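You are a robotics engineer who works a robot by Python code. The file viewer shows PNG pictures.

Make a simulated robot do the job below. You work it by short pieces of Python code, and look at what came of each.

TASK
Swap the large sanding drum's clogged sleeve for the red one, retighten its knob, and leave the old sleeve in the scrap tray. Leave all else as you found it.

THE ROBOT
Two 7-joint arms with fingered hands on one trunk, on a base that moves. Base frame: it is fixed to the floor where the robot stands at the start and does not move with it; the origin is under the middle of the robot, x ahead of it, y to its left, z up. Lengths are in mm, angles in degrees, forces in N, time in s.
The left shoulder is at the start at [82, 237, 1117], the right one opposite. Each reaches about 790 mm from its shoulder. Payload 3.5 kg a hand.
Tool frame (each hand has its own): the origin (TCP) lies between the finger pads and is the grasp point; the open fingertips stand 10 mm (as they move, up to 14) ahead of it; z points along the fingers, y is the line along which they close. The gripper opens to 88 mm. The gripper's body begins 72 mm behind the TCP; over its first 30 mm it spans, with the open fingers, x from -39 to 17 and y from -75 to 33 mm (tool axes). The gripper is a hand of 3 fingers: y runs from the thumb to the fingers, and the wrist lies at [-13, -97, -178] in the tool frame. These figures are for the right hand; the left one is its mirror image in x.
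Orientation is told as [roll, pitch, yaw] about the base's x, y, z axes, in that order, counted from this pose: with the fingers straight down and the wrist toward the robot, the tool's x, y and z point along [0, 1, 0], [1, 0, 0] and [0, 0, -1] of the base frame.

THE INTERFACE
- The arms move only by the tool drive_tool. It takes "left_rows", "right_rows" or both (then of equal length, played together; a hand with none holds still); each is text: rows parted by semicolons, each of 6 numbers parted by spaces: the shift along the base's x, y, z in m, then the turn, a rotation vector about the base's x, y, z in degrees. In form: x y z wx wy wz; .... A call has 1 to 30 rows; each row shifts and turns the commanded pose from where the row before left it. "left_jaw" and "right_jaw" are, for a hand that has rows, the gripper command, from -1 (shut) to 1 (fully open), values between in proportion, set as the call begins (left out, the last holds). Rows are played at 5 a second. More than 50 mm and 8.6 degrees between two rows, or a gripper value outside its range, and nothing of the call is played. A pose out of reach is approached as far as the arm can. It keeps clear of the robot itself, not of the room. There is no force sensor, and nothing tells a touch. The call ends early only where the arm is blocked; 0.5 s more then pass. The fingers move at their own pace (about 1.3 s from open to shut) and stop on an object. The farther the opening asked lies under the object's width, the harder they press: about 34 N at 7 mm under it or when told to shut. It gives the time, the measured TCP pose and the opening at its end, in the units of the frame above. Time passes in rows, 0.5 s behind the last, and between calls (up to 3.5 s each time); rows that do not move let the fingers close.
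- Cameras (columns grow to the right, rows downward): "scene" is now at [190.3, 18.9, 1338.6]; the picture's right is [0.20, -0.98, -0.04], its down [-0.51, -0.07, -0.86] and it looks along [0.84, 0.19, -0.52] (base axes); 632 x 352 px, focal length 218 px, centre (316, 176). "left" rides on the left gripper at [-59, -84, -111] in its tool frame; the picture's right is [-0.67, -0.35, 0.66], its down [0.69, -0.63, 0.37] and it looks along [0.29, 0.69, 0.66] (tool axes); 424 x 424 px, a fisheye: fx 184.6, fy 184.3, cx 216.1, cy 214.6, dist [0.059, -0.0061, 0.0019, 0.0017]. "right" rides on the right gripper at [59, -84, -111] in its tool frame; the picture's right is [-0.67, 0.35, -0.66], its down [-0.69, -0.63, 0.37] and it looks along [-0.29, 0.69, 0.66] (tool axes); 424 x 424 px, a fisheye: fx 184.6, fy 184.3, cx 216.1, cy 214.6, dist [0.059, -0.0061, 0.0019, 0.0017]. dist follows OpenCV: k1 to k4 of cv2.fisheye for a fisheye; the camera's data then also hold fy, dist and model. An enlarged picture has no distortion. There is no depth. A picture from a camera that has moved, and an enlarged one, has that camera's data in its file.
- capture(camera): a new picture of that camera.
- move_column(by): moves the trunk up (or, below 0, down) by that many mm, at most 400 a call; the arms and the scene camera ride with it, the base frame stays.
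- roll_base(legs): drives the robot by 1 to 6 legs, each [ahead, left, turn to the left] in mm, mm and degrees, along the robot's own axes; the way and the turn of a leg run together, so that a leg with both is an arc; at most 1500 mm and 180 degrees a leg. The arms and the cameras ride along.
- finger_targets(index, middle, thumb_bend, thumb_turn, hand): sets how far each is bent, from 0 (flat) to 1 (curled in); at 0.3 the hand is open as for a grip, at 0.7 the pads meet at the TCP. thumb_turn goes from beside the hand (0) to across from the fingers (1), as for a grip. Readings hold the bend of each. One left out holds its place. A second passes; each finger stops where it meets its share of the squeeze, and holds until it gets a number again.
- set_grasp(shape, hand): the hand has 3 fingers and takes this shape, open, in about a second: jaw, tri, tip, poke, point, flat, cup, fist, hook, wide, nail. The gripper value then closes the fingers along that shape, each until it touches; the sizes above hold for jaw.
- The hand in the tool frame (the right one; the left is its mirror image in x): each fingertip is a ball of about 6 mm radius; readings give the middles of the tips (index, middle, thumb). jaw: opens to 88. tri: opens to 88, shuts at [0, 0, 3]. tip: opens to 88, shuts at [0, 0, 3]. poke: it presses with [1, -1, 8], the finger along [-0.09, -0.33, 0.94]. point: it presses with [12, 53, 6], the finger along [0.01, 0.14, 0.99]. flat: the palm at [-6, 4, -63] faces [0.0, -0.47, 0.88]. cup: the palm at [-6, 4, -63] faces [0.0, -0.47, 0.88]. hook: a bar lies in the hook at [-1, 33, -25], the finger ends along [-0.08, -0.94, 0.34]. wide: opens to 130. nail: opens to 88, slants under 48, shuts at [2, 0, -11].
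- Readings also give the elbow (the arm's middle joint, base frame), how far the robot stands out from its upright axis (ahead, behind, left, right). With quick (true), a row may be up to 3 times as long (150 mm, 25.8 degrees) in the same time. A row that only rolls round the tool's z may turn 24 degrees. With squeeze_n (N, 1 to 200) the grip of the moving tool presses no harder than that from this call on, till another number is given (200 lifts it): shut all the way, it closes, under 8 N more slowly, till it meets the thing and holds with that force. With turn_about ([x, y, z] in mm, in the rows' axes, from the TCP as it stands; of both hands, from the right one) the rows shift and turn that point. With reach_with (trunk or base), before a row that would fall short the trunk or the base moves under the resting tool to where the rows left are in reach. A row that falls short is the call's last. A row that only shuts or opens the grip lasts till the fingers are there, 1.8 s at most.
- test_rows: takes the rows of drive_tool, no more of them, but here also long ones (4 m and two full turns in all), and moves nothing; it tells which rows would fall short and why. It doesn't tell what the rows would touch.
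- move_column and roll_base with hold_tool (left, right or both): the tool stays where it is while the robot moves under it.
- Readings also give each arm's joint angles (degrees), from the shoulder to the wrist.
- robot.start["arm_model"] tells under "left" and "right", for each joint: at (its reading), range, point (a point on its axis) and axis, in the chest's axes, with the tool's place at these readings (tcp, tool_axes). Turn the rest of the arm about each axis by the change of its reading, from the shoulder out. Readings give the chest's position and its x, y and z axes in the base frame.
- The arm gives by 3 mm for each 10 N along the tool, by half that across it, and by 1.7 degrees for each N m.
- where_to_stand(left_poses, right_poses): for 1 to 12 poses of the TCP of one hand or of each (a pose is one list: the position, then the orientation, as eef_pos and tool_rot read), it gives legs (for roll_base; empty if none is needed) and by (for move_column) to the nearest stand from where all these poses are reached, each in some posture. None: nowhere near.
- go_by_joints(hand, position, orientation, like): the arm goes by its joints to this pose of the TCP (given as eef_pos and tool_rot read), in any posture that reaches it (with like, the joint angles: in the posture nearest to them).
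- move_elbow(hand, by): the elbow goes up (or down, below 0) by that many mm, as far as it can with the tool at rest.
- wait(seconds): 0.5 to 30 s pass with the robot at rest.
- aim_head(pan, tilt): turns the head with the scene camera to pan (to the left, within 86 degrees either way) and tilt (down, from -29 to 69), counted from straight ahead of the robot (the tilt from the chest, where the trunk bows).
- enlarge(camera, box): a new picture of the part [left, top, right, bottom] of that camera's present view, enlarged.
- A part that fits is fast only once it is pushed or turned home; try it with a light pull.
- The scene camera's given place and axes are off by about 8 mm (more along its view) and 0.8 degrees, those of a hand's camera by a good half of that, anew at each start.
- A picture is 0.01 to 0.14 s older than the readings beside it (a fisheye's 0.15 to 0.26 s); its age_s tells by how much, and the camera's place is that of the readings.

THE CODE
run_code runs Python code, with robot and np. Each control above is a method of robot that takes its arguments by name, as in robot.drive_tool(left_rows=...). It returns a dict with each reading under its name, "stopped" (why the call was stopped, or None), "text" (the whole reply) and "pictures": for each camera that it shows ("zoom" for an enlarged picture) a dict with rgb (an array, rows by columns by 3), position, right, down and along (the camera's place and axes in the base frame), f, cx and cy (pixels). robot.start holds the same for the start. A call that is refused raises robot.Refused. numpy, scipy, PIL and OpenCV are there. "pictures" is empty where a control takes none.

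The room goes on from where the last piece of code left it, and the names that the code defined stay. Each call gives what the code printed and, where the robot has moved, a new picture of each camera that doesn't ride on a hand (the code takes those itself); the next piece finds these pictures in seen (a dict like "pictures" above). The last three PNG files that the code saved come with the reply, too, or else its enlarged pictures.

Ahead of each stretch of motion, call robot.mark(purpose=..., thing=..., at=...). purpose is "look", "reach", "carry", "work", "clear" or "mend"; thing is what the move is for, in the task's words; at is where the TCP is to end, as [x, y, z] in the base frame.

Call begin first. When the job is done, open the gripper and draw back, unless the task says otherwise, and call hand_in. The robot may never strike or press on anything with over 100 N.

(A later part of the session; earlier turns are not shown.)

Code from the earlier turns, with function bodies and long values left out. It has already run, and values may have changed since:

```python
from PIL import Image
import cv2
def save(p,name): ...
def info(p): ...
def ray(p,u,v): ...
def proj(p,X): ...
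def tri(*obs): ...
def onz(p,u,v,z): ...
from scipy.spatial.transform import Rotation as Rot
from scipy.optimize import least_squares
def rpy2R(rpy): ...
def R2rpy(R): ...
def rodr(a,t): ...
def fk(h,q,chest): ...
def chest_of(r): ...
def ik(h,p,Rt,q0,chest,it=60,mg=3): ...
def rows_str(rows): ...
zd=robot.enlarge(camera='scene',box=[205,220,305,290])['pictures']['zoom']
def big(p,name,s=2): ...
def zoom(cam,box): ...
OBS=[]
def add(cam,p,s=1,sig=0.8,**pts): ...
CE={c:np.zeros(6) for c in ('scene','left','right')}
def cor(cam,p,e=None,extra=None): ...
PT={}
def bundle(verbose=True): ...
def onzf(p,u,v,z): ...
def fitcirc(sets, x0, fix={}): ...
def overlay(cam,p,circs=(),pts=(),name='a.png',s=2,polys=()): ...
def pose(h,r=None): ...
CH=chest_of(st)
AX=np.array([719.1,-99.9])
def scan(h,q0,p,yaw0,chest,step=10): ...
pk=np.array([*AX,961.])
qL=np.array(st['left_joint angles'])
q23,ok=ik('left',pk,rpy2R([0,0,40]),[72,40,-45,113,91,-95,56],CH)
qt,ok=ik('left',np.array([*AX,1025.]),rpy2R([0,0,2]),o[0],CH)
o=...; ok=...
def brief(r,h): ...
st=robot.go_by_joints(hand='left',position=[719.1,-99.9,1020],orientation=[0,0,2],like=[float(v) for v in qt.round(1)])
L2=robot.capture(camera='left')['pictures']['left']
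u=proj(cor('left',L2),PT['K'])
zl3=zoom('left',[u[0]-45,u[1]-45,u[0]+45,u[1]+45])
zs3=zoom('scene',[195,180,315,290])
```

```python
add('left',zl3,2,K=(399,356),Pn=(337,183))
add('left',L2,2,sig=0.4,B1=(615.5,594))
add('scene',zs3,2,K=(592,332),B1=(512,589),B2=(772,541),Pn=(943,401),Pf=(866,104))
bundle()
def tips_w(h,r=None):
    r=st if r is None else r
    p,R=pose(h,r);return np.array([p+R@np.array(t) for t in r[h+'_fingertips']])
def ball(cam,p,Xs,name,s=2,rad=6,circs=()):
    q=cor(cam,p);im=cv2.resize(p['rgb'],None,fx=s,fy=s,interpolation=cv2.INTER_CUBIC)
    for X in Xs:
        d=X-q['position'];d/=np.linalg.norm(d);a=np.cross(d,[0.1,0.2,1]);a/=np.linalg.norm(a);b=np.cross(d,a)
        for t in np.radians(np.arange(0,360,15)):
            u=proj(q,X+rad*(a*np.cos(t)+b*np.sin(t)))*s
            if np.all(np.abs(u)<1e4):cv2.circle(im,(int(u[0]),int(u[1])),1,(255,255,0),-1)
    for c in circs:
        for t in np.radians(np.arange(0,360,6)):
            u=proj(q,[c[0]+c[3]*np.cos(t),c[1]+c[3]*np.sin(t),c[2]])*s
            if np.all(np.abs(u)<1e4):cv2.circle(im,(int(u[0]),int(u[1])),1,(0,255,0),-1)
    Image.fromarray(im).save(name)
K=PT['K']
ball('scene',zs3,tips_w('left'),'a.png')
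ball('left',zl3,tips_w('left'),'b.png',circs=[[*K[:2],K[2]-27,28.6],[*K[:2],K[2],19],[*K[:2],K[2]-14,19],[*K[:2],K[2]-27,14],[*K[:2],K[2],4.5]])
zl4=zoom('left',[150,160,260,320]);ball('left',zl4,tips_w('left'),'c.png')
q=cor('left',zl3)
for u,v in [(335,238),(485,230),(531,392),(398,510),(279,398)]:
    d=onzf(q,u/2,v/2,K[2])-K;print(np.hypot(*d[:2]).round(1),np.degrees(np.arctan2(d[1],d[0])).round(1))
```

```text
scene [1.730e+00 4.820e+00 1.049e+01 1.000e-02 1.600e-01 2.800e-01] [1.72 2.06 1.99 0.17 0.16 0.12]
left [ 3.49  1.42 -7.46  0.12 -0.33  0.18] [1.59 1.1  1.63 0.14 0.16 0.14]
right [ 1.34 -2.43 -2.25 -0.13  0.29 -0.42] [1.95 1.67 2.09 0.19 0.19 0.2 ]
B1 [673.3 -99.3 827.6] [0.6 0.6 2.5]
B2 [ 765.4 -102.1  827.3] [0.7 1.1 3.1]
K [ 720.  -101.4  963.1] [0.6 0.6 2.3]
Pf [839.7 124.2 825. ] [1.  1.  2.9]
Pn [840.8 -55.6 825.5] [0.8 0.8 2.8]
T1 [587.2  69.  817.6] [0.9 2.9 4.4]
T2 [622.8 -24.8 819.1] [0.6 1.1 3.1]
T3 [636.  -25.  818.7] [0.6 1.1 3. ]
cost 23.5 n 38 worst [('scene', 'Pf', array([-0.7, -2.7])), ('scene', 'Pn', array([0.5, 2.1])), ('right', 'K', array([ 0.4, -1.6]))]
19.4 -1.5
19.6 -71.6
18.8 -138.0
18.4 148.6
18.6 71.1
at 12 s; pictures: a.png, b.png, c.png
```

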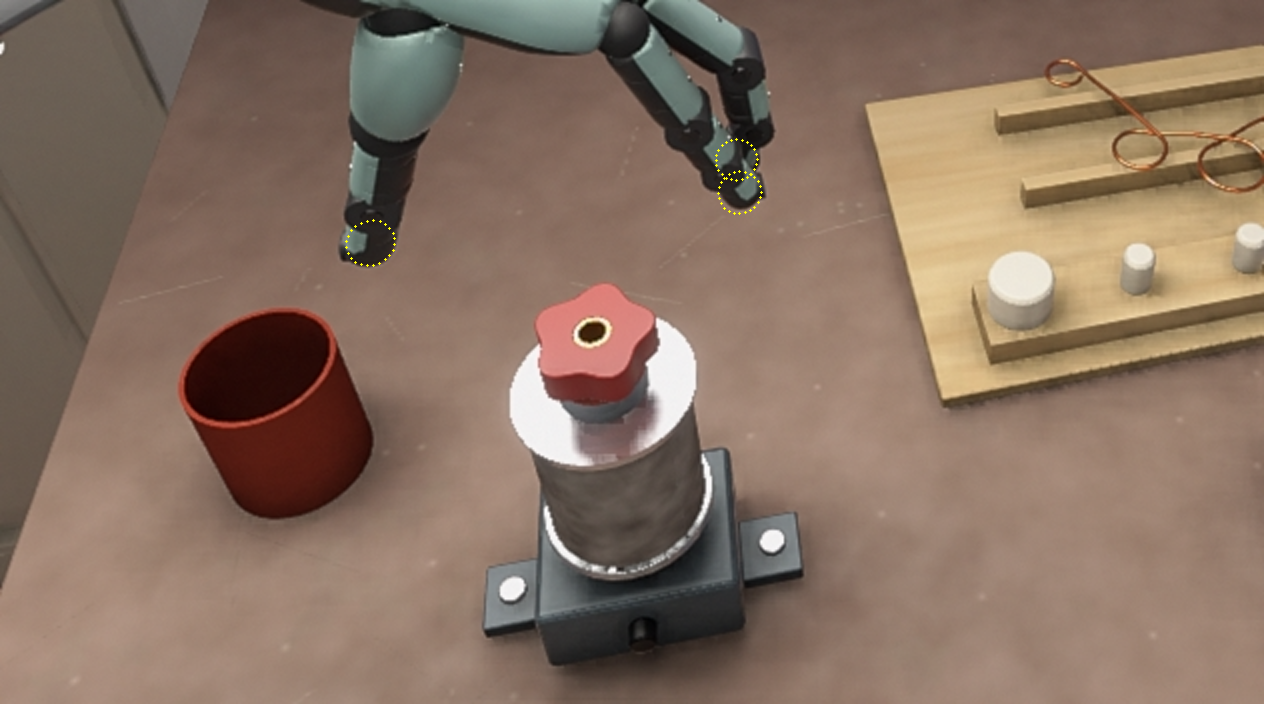

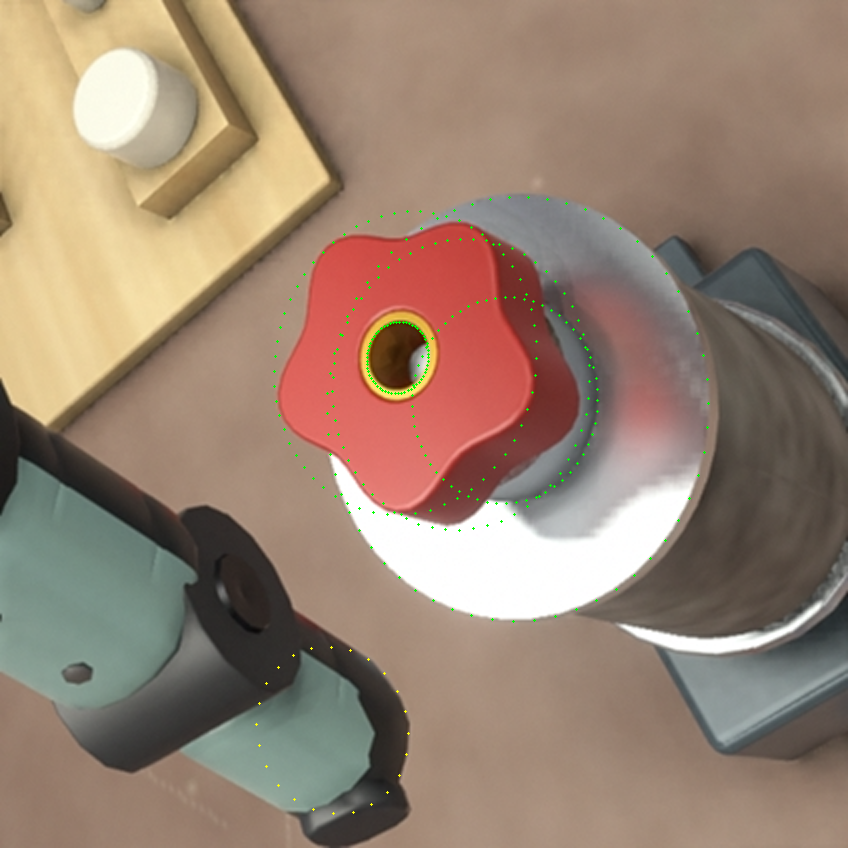

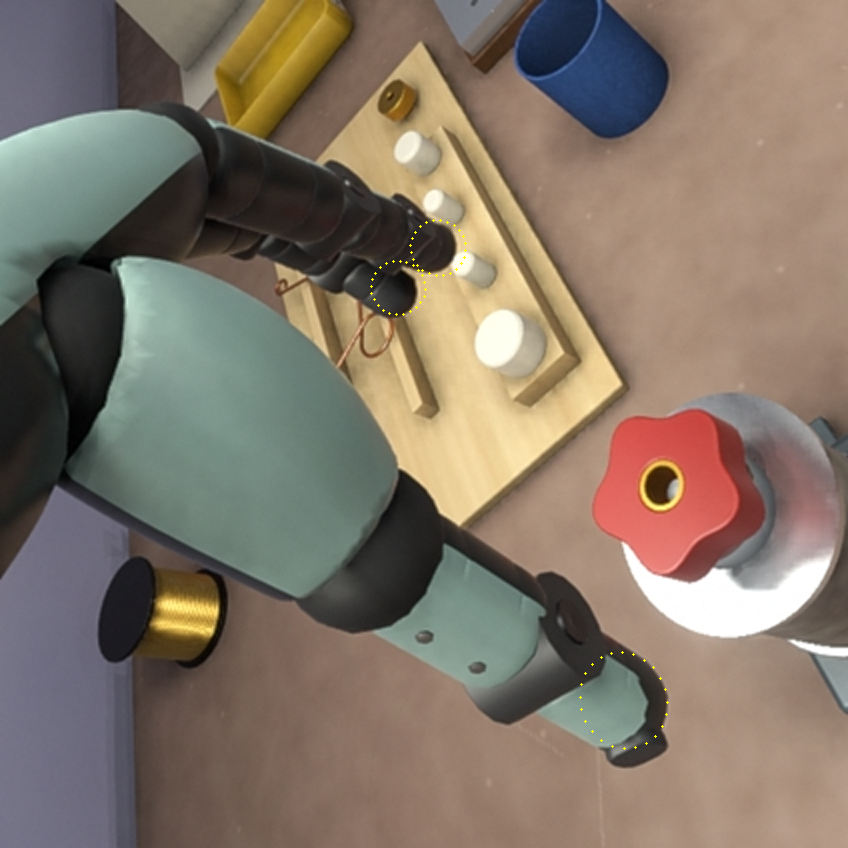

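```python
KN=[] # observations of known points
def addk(cam,p,X,u,v,s=2,sig=1.2): KN.append((cam,p,np.array(X),u/s,v/s,sig))
T=tips_w('left')
addk('left',zl4,T[0],432,248);addk('left',zl4,T[1],393,292);addk('left',zl3,T[2],333,731,sig=3)
addk('scene',zs3,T[2],369,242);addk('scene',zs3,T[0],740,188)
def bundle(verbose=True,show=None):
    names=sorted({o[2] for o in OBS});cams=list(CE)
    key=lambda c,p:(c,tuple(np.round(p['position'],1)))
    keys=sorted({key(o[0],o[1]) for o in OBS+KN})
    for n in names:
        if n not in PT: PT[n]=tri(*[(cor(o[0],o[1]),o[3],o[4]) for o in OBS if o[2]==n])[0]
    x0=np.r_[np.concatenate([CE[c] for c in cams]),np.concatenate([PT[n] for n in names]),np.zeros(6*len(keys))]
    pri={'scene':[4,4,7,.5,.5,.5],'left':[3,3,4,.3,.3,.3],'right':[3,3,4,.3,.3,.3]}
    o2=18+3*len(names)
    IDX=[(cams.index(o[0]),keys.index(key(o[0],o[1])),names.index(o[2]) if isinstance(o[2],str) else -1) for o in OBS+KN]
    def f(x):
        res=[];cache={}
        for (cam,p,n,u,v,s),(i,k,j) in zip(OBS+KN,IDX):
            if id(p) not in cache: cache[id(p)]=cor(cam,p,x[6*i:6*i+6],x[o2+6*k:o2+6*k+6])
            res+=list((proj(cache[id(p)],x[18+3*j:21+3*j] if j>=0 else n)-[u,v])/s)
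        for i,c in enumerate(cams): res+=list(x[6*i:6*i+6]/pri[c])
        res+=list(x[o2:]/np.tile([.4,.4,.4,.08,.08,.08],len(keys)))
        return np.array(res)
    s=least_squares(f,x0);cov=np.linalg.inv(s.jac.T@s.jac);sd=np.sqrt(np.diag(cov))
    for i,c in enumerate(cams):
        CE[c]=s.x[6*i:6*i+6]
        if verbose:print(c,CE[c].round(2),sd[6*i:6*i+6].round(2))
    for j,n in enumerate(names):
        PT[n]=s.x[18+3*j:21+3*j]
        if verbose and (show is None or n in show):print(n,PT[n].round(1),sd[18+3*j:21+3*j].round(1))
    A=OBS+KN;rr=s.fun[:2*len(A)].reshape(-1,2)
    print('cost',round(s.cost,1),'n',len(A),'worst',[(A[i][0],A[i][2],rr[i].round(1)) for i in np.argsort(-np.linalg.norm(rr,axis=1))[:3]])
np.set_printoptions(suppress=True)
bundle()
for sgn in (1,-1):
    rows=[[0,0,-0.03,0,0,0],[0,0,-0.028,0,0,0]]+[[0,0,0,0,0,8*sgn]]*24
    print(sgn,robot.test_rows(left_rows=rows_str(rows))['text'].split('\n')[0])
```

```text
scene [ 1.17  5.29 10.57 -0.04  0.25  0.32] [1.37 1.3  1.43 0.16 0.14 0.12]
left [ 4.11  1.37 -6.94  0.14 -0.27  0.32] [0.64 0.58 0.62 0.13 0.14 0.12]
right [ 1.08 -1.94 -2.54 -0.2   0.32 -0.41] [1.66 1.47 1.61 0.18 0.19 0.19]
B1 [673.3 -99.6 826.7] [0.4 0.5 0.9]
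B2 [ 765.4 -102.6  826.2] [0.5 1.  1.8]
K [ 720.  -101.9  962.3] [0.3 0.4 0.6]
Pf [840.1 123.8 823.9] [0.9 0.9 1.4]
Pn [840.9 -56.3 824.5] [0.7 0.7 1.3]
T1 [587.5  68.7 816.6] [0.9 2.8 3.6]
T2 [623.  -25.2 818.2] [0.5 1.1 2. ]
T3 [636.2 -25.4 817.9] [0.5 1.  1.9]
cost 28.3 n 43 worst [('scene', 'Pf', array([-0.7, -2.7])), ('scene', 'Pn', array([0.5, 2.1])), ('right', 'K', array([ 0.5, -1.6]))]
1 left hand would fall short: row 23, 24, 25, 26 (row 23: the arm would meet the robot's body; short by 0.0 mm and 4.0 degrees; another posture of the arm reaches the last pose; with reach_with the robot looks for a place from which the rows are in reach)
-1 left hand would fall short: row 11, 12, 13, 14, 15, 16, 17, 18, 19, 20, 21, 22, 23, 24, 25, 26 (row 11: joint 5 at its end (1 is at the shoulder); short by 1.0 mm and 3.0 degrees; another posture of the arm reaches the last pose; with reach_with the robot looks for a place from which the rows are in reach)
at 12 s; pictures: scene
```

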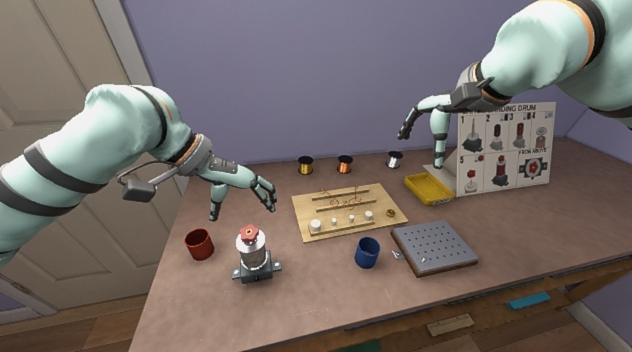

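```python
CMD={'left':[np.array([719.1,-99.9,1020.]),rpy2R([0,0,2])],'right':list(pose('right'))}
def path_rows(h,wps,step=40,astep=8,minrows=1):
    """wps: list of (pos, R or rpy or None[, rows]); straight pieces from the commanded pose"""
    p,R=CMD[h];p=p.copy();rows=[]
    for w in wps:
        p2=p if w[0] is None else np.array(w[0],float)
        R2=R if w[1] is None else (w[1] if np.shape(w[1])==(3,3) else rpy2R(w[1]))
        rv=np.degrees(Rot.from_matrix(R2@R.T).as_rotvec());d=p2-p
        n=w[2] if len(w)>2 else max(minrows,int(np.ceil(max(np.linalg.norm(d)/step,np.linalg.norm(rv)/astep))))
        rows+=[[*(d/n/1000),*(rv/n)]]*n;p,R=p2,R2
    return rows
def commit(h,rows):
    p,R=CMD[h]
    for r_ in rows: p=p+np.array(r_[:3])*1000;R=Rot.from_rotvec(np.radians(r_[3:])).as_matrix()@R
    CMD[h]=[p,R]
def play(h,rows,jaw=None,quiet=False,**kw):
    global st
    a={h+'_rows':rows_str(rows)}
    if jaw is not None:a[h+'_jaw']=jaw
    st=robot.drive_tool(**a,**kw);commit(h,rows)
    extra=[l for l in st['text'].split('\n') if l.split(':')[0] not in st and l.strip()]
    p,R=pose(h)
    print(h,'t',st['time'],'pos',st[h+'_eef_pos'],'rot',st[h+'_tool_rot'],'w',st[h+'_width'],'err',(p-CMD[h][0]).round(1),np.degrees(Rot.from_matrix(R@CMD[h][1].T).as_rotvec()).round(1),'stopped',st['stopped'],extra)
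    if not quiet: print('   tips',st[h+'_fingertips'],'q',st[h+'_joint angles'],'elbow',st[h+'_elbow'])
    return st
def move(h,wps,jaw=None,step=40,astep=8,quiet=False,**kw): return play(h,path_rows(h,wps,step,astep),jaw,quiet,**kw)
def jw(mm): return mm/44-1
def zat(cam,X,half=45):
    p=robot.capture(camera=cam)['pictures'][cam];u=proj(cor(cam,p),X)
    if cam=='scene': return zoom(cam,[u[0]-half*1.8,u[1]-half,u[0]+half*1.8,u[1]+half])
    return zoom(cam,[max(0,u[0]-half),max(0,u[1]-half),min(424,u[0]+half),min(424,u[1]+half)])
AX=PT['K'][:2].copy()
move('left',[([720.1,-101.7,990],[0,0,1],2),([720.1,-101.7,970],[0,0,0.5],2),([720.1,-101.7,963],None,1)],jaw=jw(54))
za=zat('left',PT['K'],55);ball('left',za,tips_w('left'),'a.png',circs=[[*AX,962.3,19]])
zb=zat('scene',PT['K'],30);ball('scene',zb,tips_w('left'),'b.png',circs=[[*AX,962.3,19]])
print(tips_w('left').round(1))
```

```text
left t 13.5 pos [719.1, -102.2, 962.5] rot [-0.2, 0.2, 0.5] w 54.3 err [-1.  -0.5 -0.5] [-0.2  0.2  0. ] stopped None []
   tips [[-5.2, 32.9, 3.2], [8.8, 32.7, 2.8], [0.7, -34.1, 2.6]] q [72.7, 38.1, -40.9, 99.9, 116.7, -95.1, 7.2] elbow [392.0, -225.9, 1032.9]
[[ 752.  -107.1  959.2]
 [ 751.7  -93.1  959.6]
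 [ 685.  -101.8  960. ]]
at 13 s; pictures: scene, a.png, b.png
```

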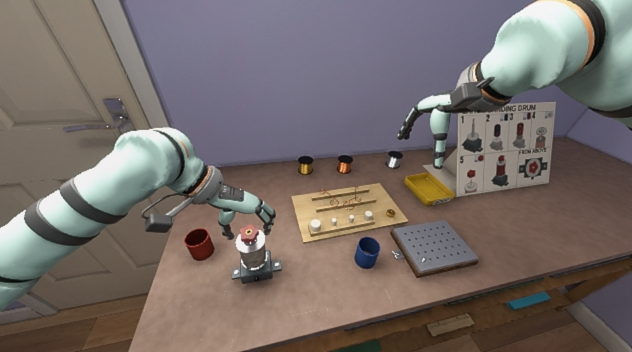

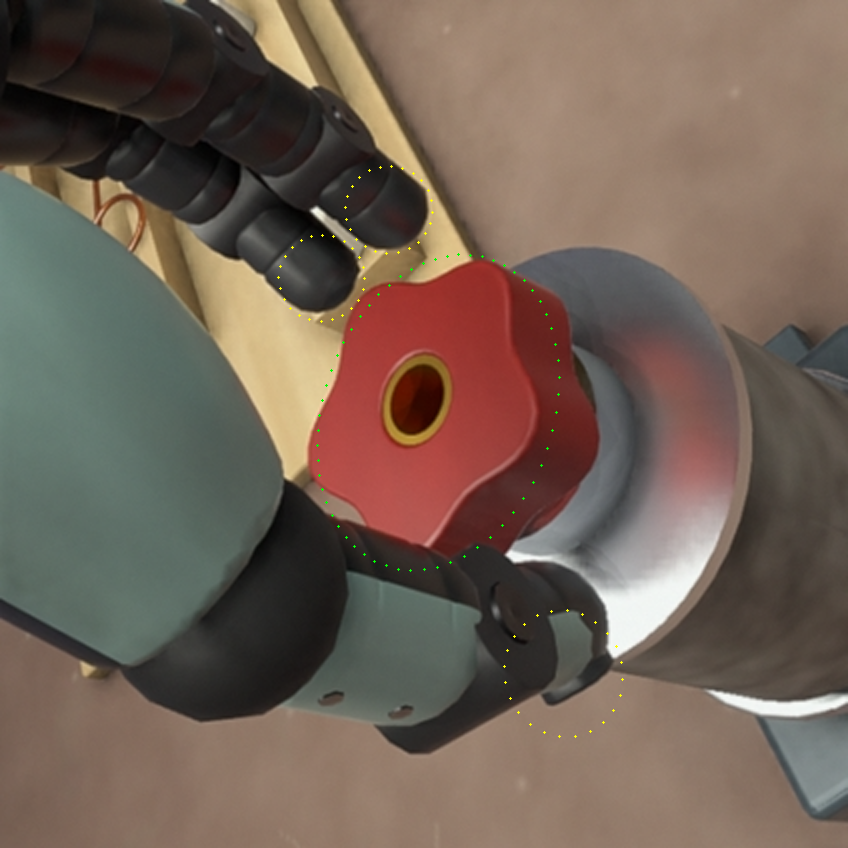

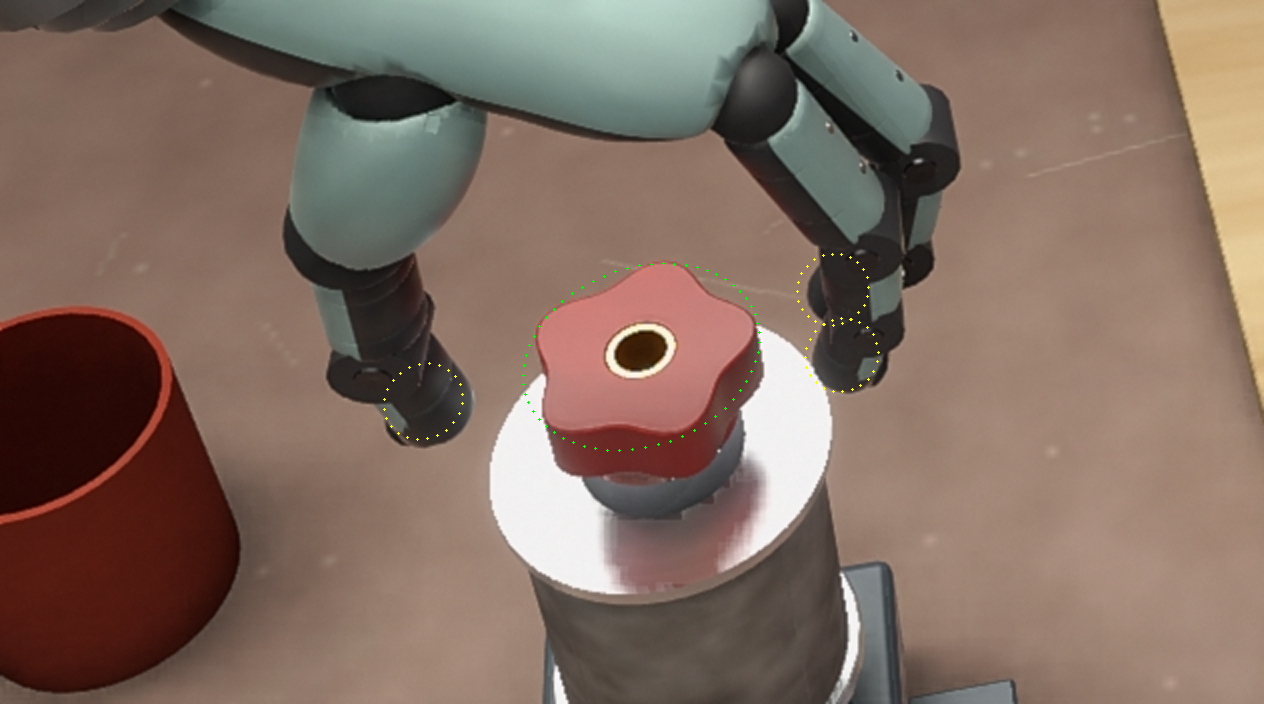

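```python
za=zat('left',PT['K'],55);ball('left',za,tips_w('left'),'a.png',circs=[[*AX,962.3,19],[*AX,962.3,4.5],[*AX,935.3,28.6]]);info(za)
r=robot.capture(camera='left');print({k:v for k,v in r.items() if k!='pictures'})
```

```text
{'position': array([ 637.5, -162.2, 1073.9]), 'right': array([-0.3443, -0.6742, -0.6534]), 'down': array([-0.6357,  0.6795, -0.3662]), 'along': array([ 0.6909,  0.2893, -0.6626]), 'f': 649.7, 'cx': 212.3, 'cy': 84.1, 'age_s': 0.214} (424, 424, 3)
{'stopped': None, 'text': 'taken', 'taken': ''}
at 13 s; pictures: a.png
```

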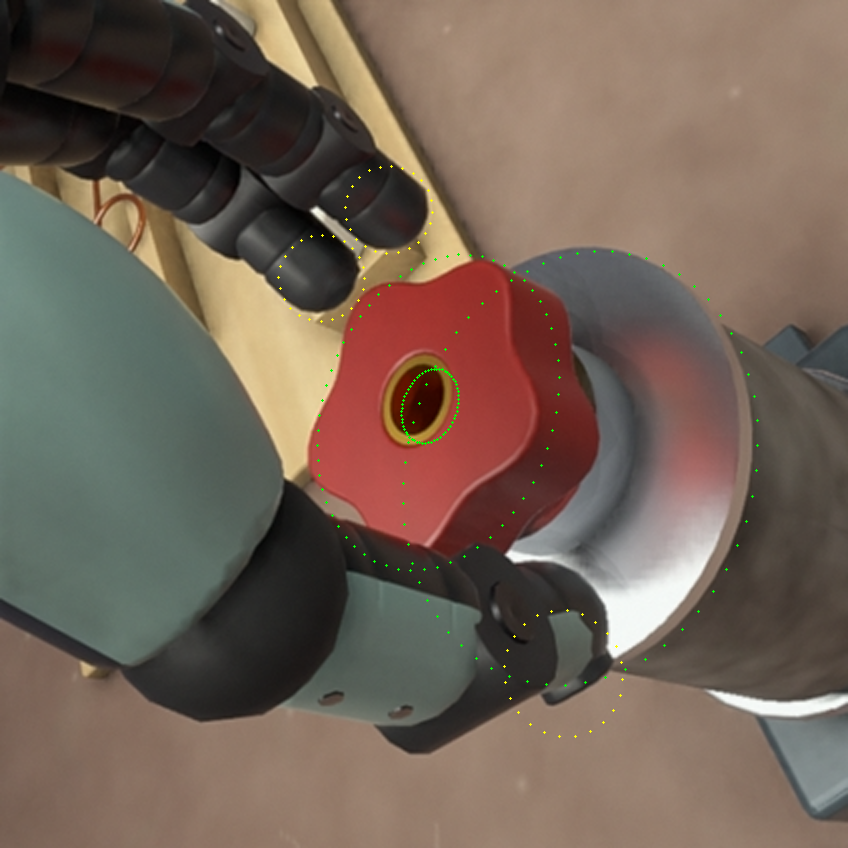

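```python
Z6=[0]*6
rows=path_rows('left',[([720.8,-101.8,959.2],None,1)])+[Z6]*4
play('left',rows,jaw=-1)
za=zat('left',PT['K'],55);ball('left',za,tips_w('left'),'a.png',circs=[[*AX,962.3,19],[*AX,962.3,4.5],[*AX,935.3,28.6]])
zb=zat('scene',[*AX,930],35);ball('scene',zb,tips_w('left'),'b.png',circs=[[*AX,962.3,19]]);zb0=zb
print(tips_w('left').round(1))
for rows in ([[0,0,0.0002,0,0,15]]*3,[[0,0,0,0,0,15]]*3):
    try: print(robot.test_rows(left_rows=rows_str(rows))['text'])
    except Exception as e: print(e)
```

```text
left t 14.9 pos [720.8, -101.3, 958.8] rot [-0.2, 0.2, 0.5] w 29.3 err [ 0.   0.5 -0.4] [-0.2  0.2  0. ] stopped None []
   tips [[-4.4, 18.4, 3.4], [8.3, 19.3, 2.6], [1.4, -23.1, 1.8]] q [72.3, 37.9, -41.1, 99.8, 116.1, -94.9, 6.9] elbow [390.8, -225.1, 1036.2]
[[ 739.2 -105.6  955.4]
 [ 740.   -92.8  956.1]
 [ 697.7 -100.1  957.1]]
every row is in reach
left fingertips at the last pose, as now bent (base frame): [[738.0, -92.0, 957.0], [728.0, -82.0, 957.0], [704.0, -118.0, 958.0]]
every row is in reach
left fingertips at the last pose, as now bent (base frame): [[738.0, -92.0, 956.0], [728.0, -82.0, 956.0], [704.0, -118.0, 957.0]]
at 15 s; pictures: scene, a.png, b.png
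```

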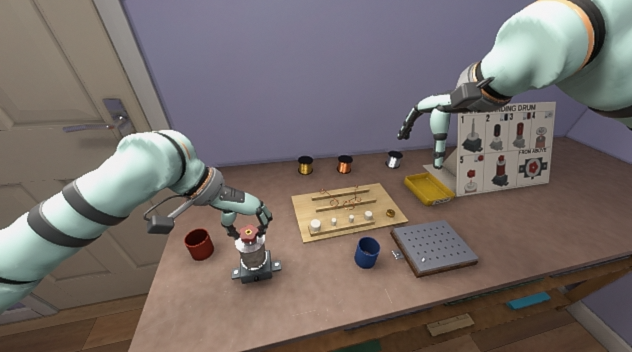

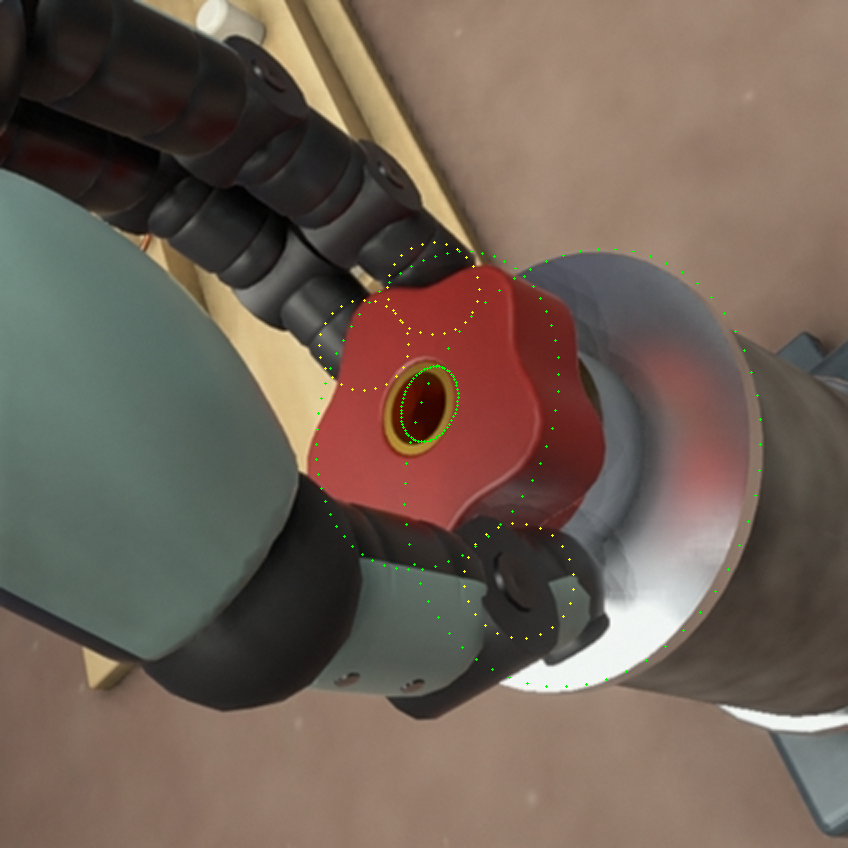

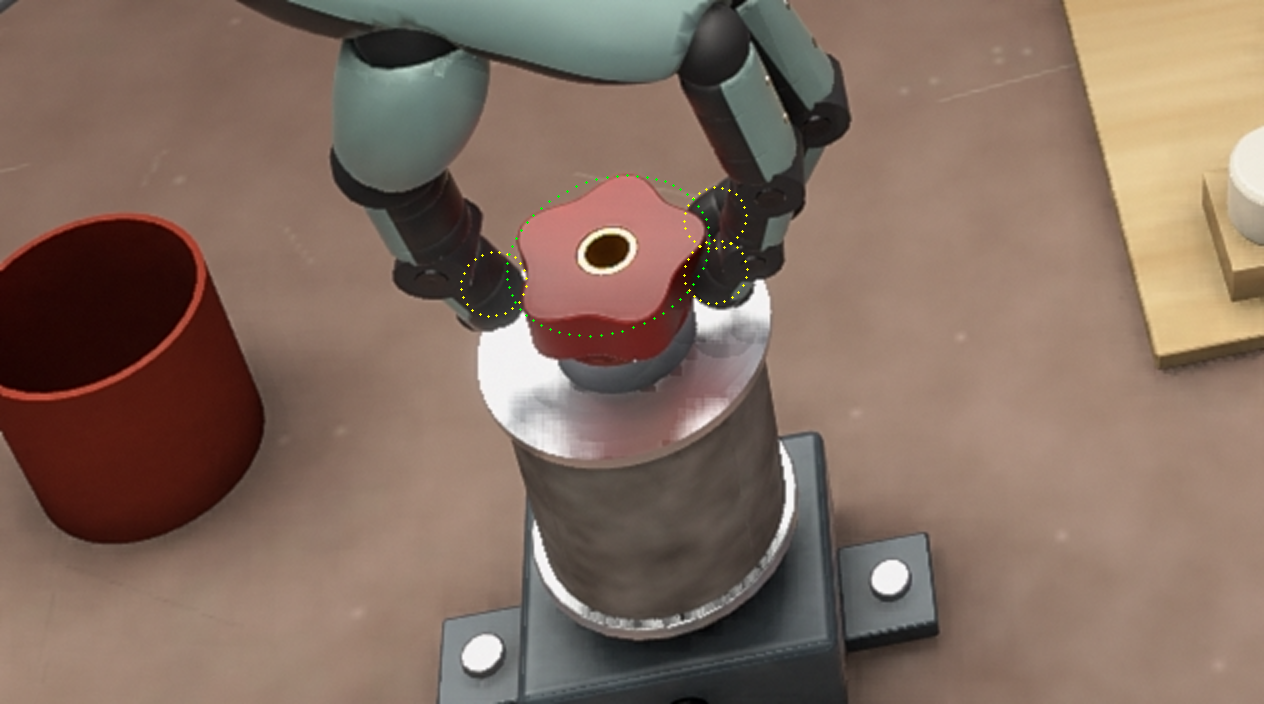

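```python
robot.mark(purpose='work',thing='knob',at=[720,-102,959])
play('left',[[0,0,0,0,0,4]]*2+[[0,0,0,0,0,8]]*4+[Z6])
za=zat('left',PT['K'],55);ball('left',za,tips_w('left'),'a.png',circs=[[*AX,962.3,19],[*AX,962.3,4.5],[*AX,935.3,28.6]])
zb=zat('scene',[*AX,930],35);ball('scene',zb,[],'b.png')
print(tips_w('left').round(1))
```

```text
left t 16.5 pos [719.6, -101.2, 958.8] rot [-0.1, 0.0, 40.5] w 21.8 err [-1.2  0.6 -0.4] [-0.1 -0.1 -0. ] stopped None []
   tips [[-4.9, 19.2, 4.3], [10.1, 17.4, 3.1], [-1.1, -22.9, 2.3]] q [74.6, 43.1, -48.4, 114.7, 90.0, -91.3, 57.9] elbow [372.1, -229.9, 1050.1]
[[ 737.4  -92.5  954.5]
 [ 726.3  -82.2  955.7]
 [ 702.9 -116.9  956.5]]
at 16 s; pictures: scene, a.png, b.png
```

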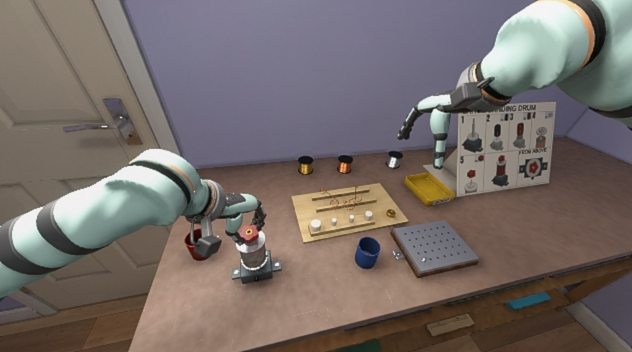

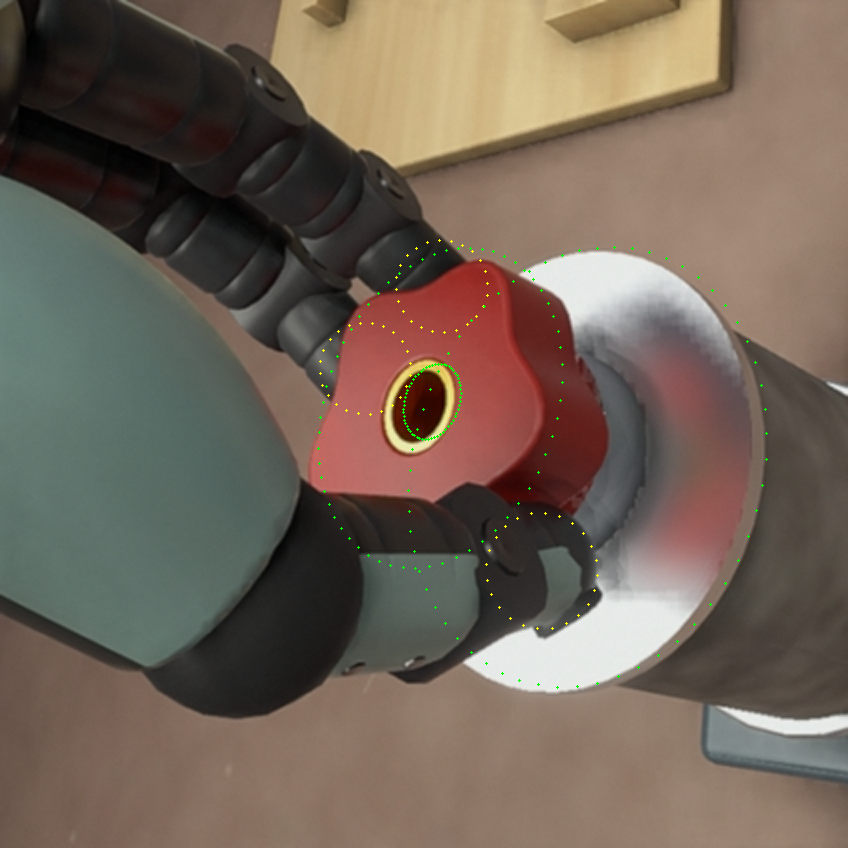

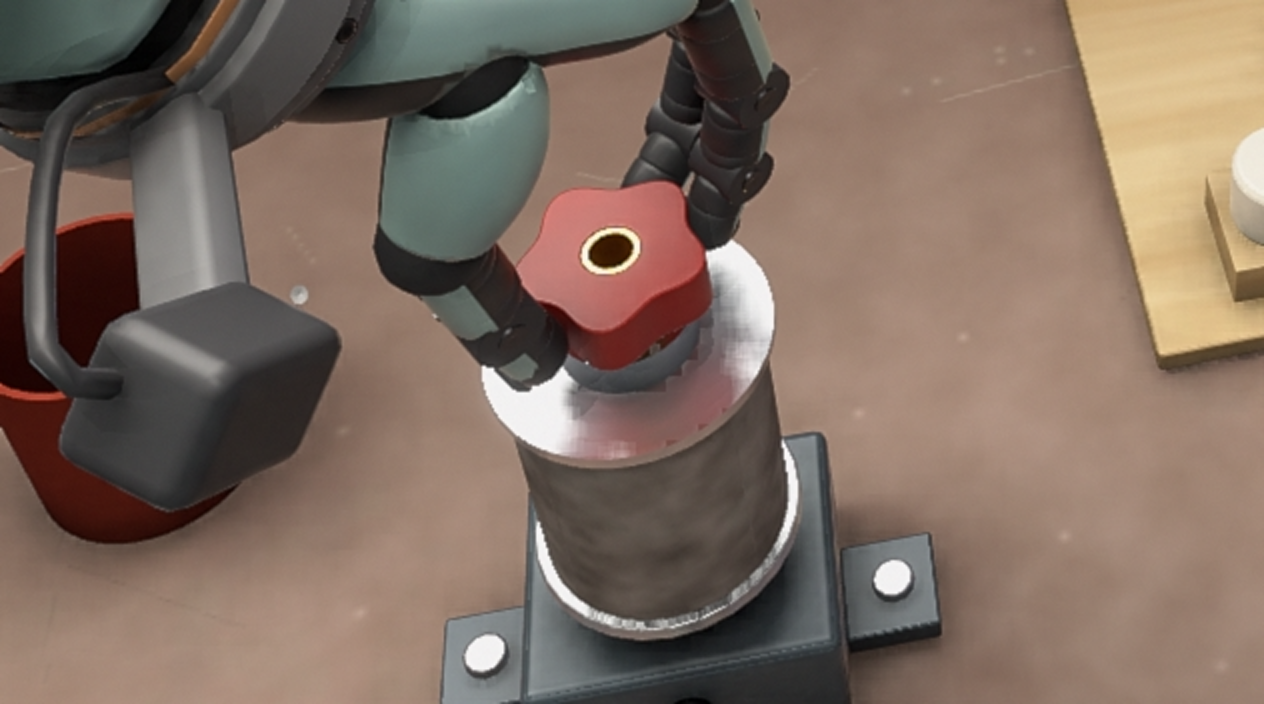

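```python
def turn(h,deg,dz=0,step=12,tail=1,**kw):
    n=int(np.ceil(abs(deg)/step));rows=[[0,0,dz/n/1000,0,0,deg/n]]*n+[Z6]*tail
    return play(h,rows,**kw)
try:
    turn('left',114,dz=0.8)
except robot.Refused as e:
    print(e)
za=zat('left',PT['K'],55);ball('left',za,tips_w('left'),'a.png',circs=[[*AX,962.3,19],[*AX,962.3,4.5],[*AX,935.3,28.6]])
zb=zat('scene',[*AX,930],35);ball('scene',zb,[],'b.png',circs=[[*AX,962.3,4.5],[*AX,935.3,28.6]])
print(tips_w('left').round(1))
```

```text
left t 19.1 pos [720.6, -102.8, 958.6] rot [0.2, -0.1, 154.3] w 22.4 err [-0.2 -1.  -1.4] [-0.1  0.2 -0.2] stopped None []
   tips [[-3.8, 19.8, 4.2], [9.9, 19.1, 2.7], [0.5, -21.2, 2.2]] q [140.4, 17.4, -121.5, 91.2, 142.6, -93.8, 173.0] elbow [591.7, -261.0, 1306.6]
[[ 704.4  -90.8  954.4]
 [ 699.1 -103.4  956. ]
 [ 739.5 -112.4  956.4]]
at 19 s; pictures: scene, a.png, b.png
```

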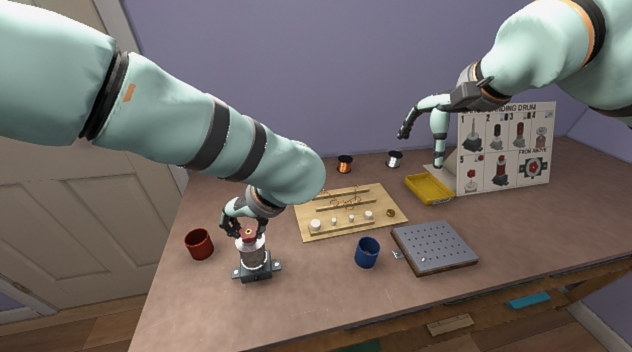

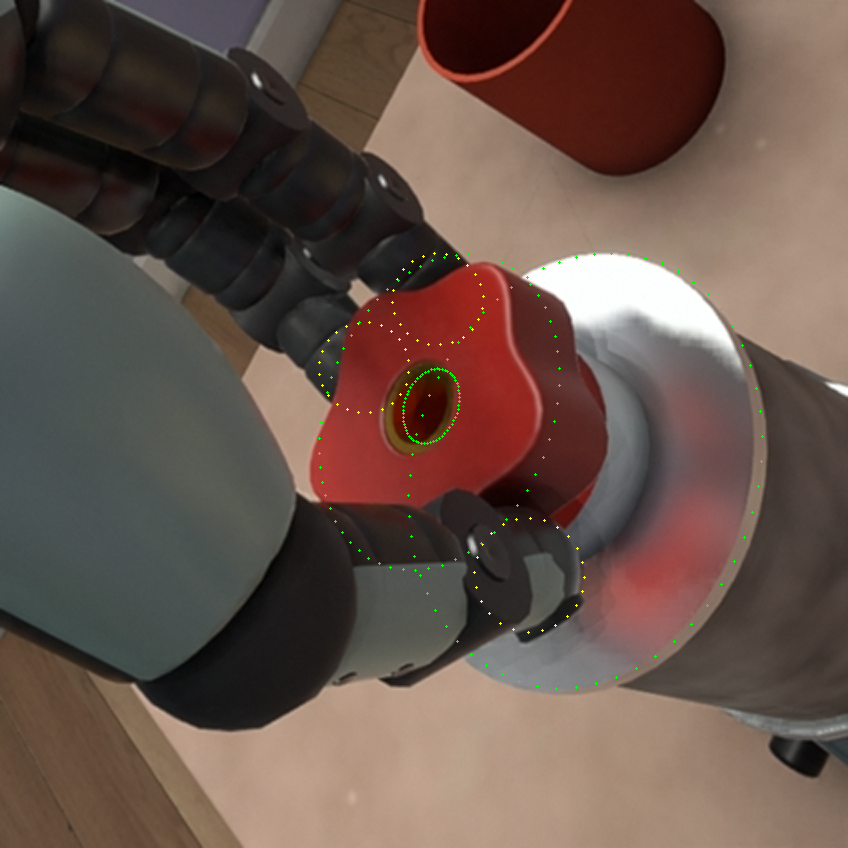

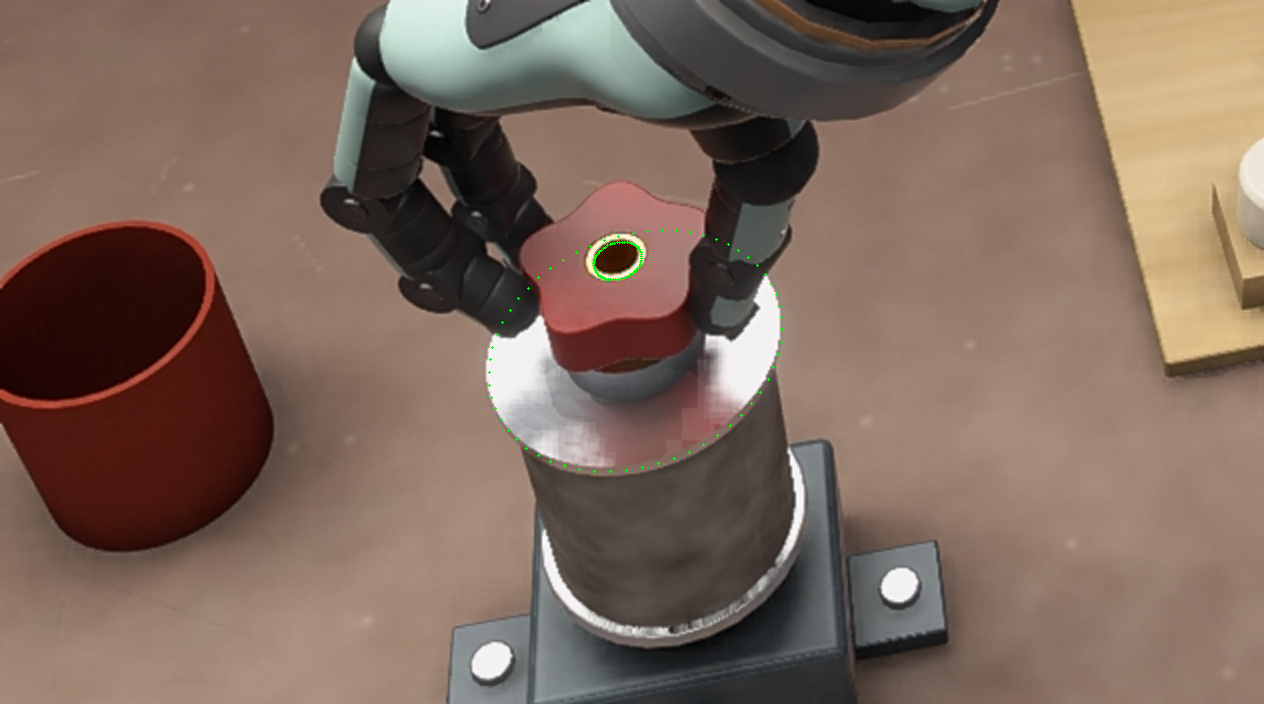

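```python
def blob_center(p,uv,maskf,r=30,up=4):
    u0,v0=int(uv[0])-r,int(uv[1])-r
    c=p['rgb'][max(v0,0):v0+2*r,max(u0,0):u0+2*r];u0=max(u0,0);v0=max(v0,0)
    c=cv2.resize(c,None,fx=up,fy=up,interpolation=cv2.INTER_CUBIC).astype(float)
    m=maskf(c).astype(np.uint8)
    cs,_=cv2.findContours(m,cv2.RETR_EXTERNAL,cv2.CHAIN_APPROX_NONE)
    ctr=((uv[0]-u0)*up,(uv[1]-v0)*up)
    cs=[k for k in cs if len(k)>20 and cv2.pointPolygonTest(cv2.convexHull(k),ctr,False)>=0]
    if not cs:return None
    k=min(cs,key=lambda k:cv2.contourArea(cv2.convexHull(k)))
    (x,y),(a,b),an=cv2.fitEllipse(k)
    return np.array([u0+(x+.5)/up,v0+(y+.5)/up]),(round(a/up,1),round(b/up,1))
ringm=lambda c:(c[...,1]>0.72*c[...,0])&(c[...,0]>130)
boltm=lambda c:c.min(-1)>190
def knob_z(p,zg=963):
    q=cor('scene',p)
    k=blob_center(p,proj(q,[*AX,zg]),ringm,22)
    off=np.mean([blob_center(p,proj(q,PT[b]),boltm,18)[0]-proj(q,PT[b]) for b in ('B1','B2')],0)
    uv=k[0]-off
    zs=np.arange(955,990,0.02);a=proj(q,[*AX,955]);b=proj(q,[*AX,990])
    d=[np.linalg.norm(proj(q,[*AX,z])-uv) for z in zs[::5]];i=int(np.argmin(d))
    return round(zs[::5][i],2),round(d[i],2),k[1],off.round(1)
print(knob_z(zd),knob_z(zb0),knob_z(zb))
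# reach in yaw for other places of the body relative to the knob
for dx,dy,dz in [(0,0,0),(0,60,0),(0,-60,0),(80,0,0),(-80,0,0),(160,0,0),(0,0,-80),(0,0,80),(80,60,0),(160,60,0),(0,0,160)]:
    ch=(CH[0]+[dx,dy,dz],CH[1]);q,ok=ik('left',pk,rpy2R([0,0,40]),[74.6,43.1,-48.4,114.7,90,-91.3,57.9],ch)
    o=scan('left',q,pk,40,ch,step=6);ys=[y for y in o if o[y][6]<168]
    print((dx,dy,dz),ok,min(o),max(o),'free of joint 7 up to',max(ys))
```

```text
(np.float64(962.1), np.float64(0.17), (22.7, 30.5), array([-0.7, -1.5])) (np.float64(962.0), np.float64(0.25), (23.8, 31.6), array([-0.9, -1.5])) (np.float64(963.0), np.float64(0.31), (25.5, 32.5), array([-0.6, -1.6]))
(0, 0, 0) True -62 166 free of joint 7 up to 112
(0, 60, 0) True -68 160 free of joint 7 up to 100
(0, -60, 0) True -62 166 free of joint 7 up to 130
(80, 0, 0) True -50 172 free of joint 7 up to 118
(-80, 0, 0) True -68 154 free of joint 7 up to 118
(160, 0, 0) True -38 172 free of joint 7 up to 124
(0, 0, -80) True -44 160 free of joint 7 up to 124
(0, 0, 80) True -80 118 free of joint 7 up to 112
(80, 60, 0) True -56 172 free of joint 7 up to 106
(160, 60, 0) True -44 154 free of joint 7 up to 112
(0, 0, 160) True -176 148 free of joint 7 up to 148
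at 19 s; pictures: none, as the robot has not moved
```

```python
print(robot.test_rows(left_rows=rows_str([[0,0,0,0,0,-214/12]]*12))['text'].split('\n')[0])
def yaw_of(h): return R2rpy(CMD[h][1])[2]
def swing(h,yaw,z,step=19,jaw=jw(54),xy=None):
    d=yaw-yaw_of(h);n=int(np.ceil(abs(d)/step));dz=(z-CMD[h][0][2])/1000
    dxy=np.zeros(2) if xy is None else (np.array(xy)-CMD[h][0][:2])/1000
    rows=[Z6,[*dxy,dz,0,0,np.sign(d)*5]]+[[0,0,0,0,0,(d-np.sign(d)*10)/n]]*n+[[0,0,0,0,0,np.sign(d)*5]]
    return play(h,rows,jaw=jaw,quiet=True)
def stroke(h,yaw,dz,step=12,jaw=-1,**kw):
    d=yaw-yaw_of(h);n=int(np.ceil(abs(d)/step));s=np.sign(d)
    rows=[Z6]*(2 if jaw is not None else 0)+[[0,0,0,0,0,s*4]]+[[0,0,dz/n/1000,0,0,(d-s*8)/n]]*n+[[0,0,0,0,0,s*4]]+[Z6]
    return play(h,rows,jaw=jaw,**kw)
swing('left',-59.5,960.2,xy=[720.5,-101.9])
print(st['left_joint angles'],st['left_fingertips'])
za=zat('left',PT['K'],55);ball('left',za,tips_w('left'),'a.png',circs=[[*AX,963,19],[*AX,963,4.5],[*AX,935.3,28.6]])
zb=zat('scene',[*AX,930],35);ball('scene',zb,[],'b.png',circs=[[*AX,963,4.5],[*AX,935.3,28.6]]);print(knob_z(zb))
```

```text
every row is in reach
left t 23.6 pos [721.1, -102.0, 961.0] rot [0.1, -0.2, -59.9] w 53.3 err [ 0.6 -0.1  0.8] [-0.1 -0.2 -0.4] stopped None []
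[94.8, 32.7, -68.4, 70.6, 163.4, -115.3, -52.1] [[-5.0, 33.4, 3.0], [8.9, 32.7, 2.9], [-0.9, -34.4, 1.6]]
Traceback (most recent call last):
  File "code28", line 15, in <module>
    zb=zat('scene',[*AX,930],35);ball('scene',zb,[],'b.png',circs=[[*AX,963,4.5],[*AX,935.3,28.6]]);print(knob_z(zb))
                                                                                                          ~~~~~~^^^^
  File "code27", line 19, in knob_z
    uv=k[0]-off
       ~^^^
TypeError: 'NoneType' object is not subscriptable
at 24 s; pictures: scene, a.png, b.png
```

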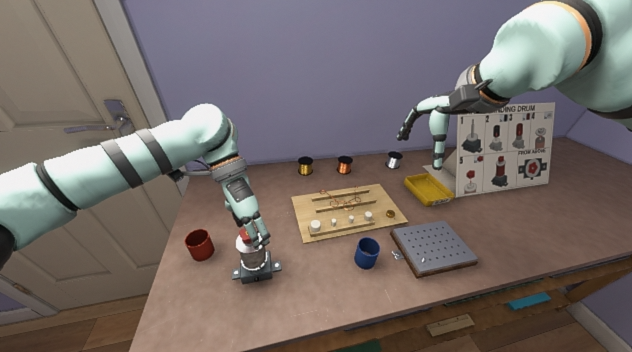

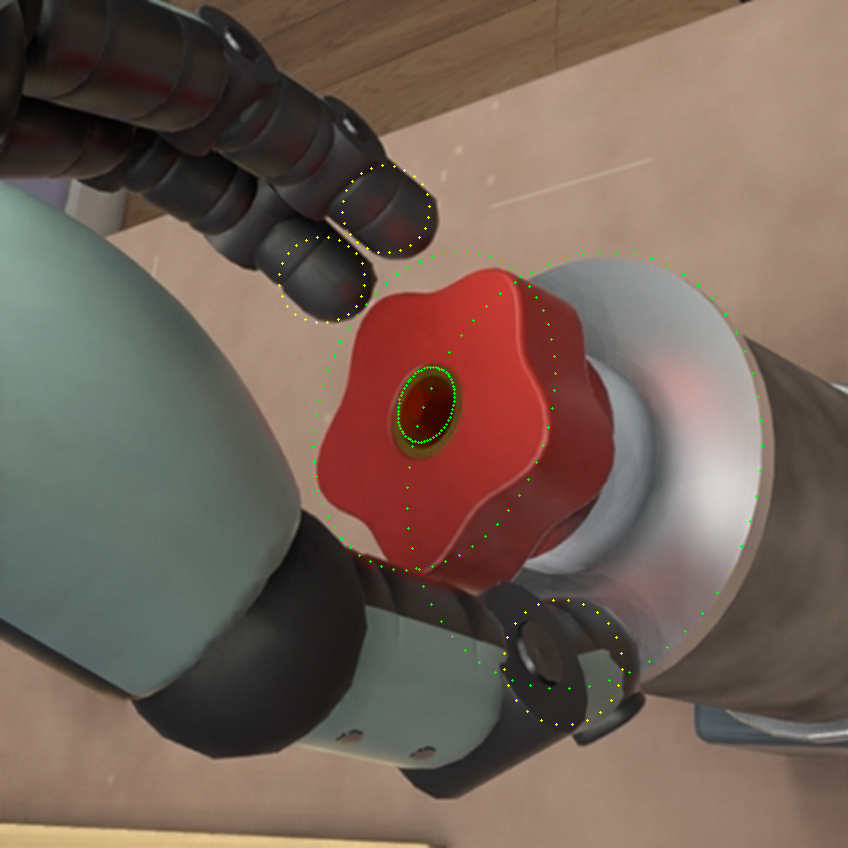

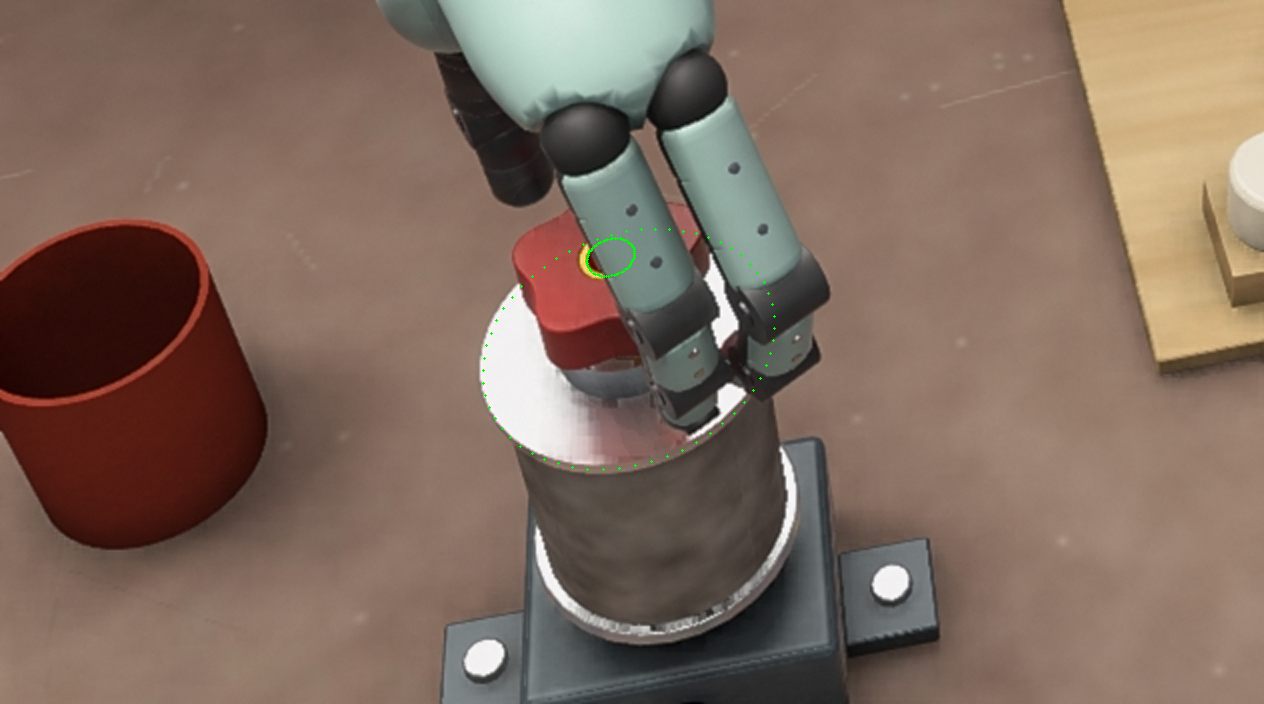

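```python
def look_knob(zg,save_=True):
    global za,zb
    za=zat('left',[*AX,zg],55);zb=zat('scene',[*AX,930],35)
    if save_:
        ball('left',za,[],'a.png',circs=[[*AX,zg,4.5],[*AX,935.3,28.6]]);ball('scene',zb,[],'b.png',circs=[[*AX,zg,4.5],[*AX,935.3,28.6]])
    try:
        k=knob_z(zb,zg);print('knob top',k);return k[0]
    except Exception as e: print('no knob measure',e)
stroke('left',154,dz=1.8)
kz=look_knob(964.2)
```

```text
left t 29.3 pos [720.3, -103.2, 961.3] rot [0.2, -0.2, 154.0] w 22.5 err [-0.2 -1.3 -0.7] [-0.1  0.3  0. ] stopped None []
   tips [[-6.9, 20.1, 2.5], [7.9, 18.2, 2.5], [-0.2, -21.4, 1.6]] q [140.3, 17.6, -121.5, 91.6, 142.2, -93.5, 173.0] elbow [590.1, -263.9, 1306.4]
knob top (np.float64(963.5), np.float64(0.24), (25.1, 32.4), array([-0.7, -1.6]))
at 29 s; pictures: scene, a.png, b.png
```

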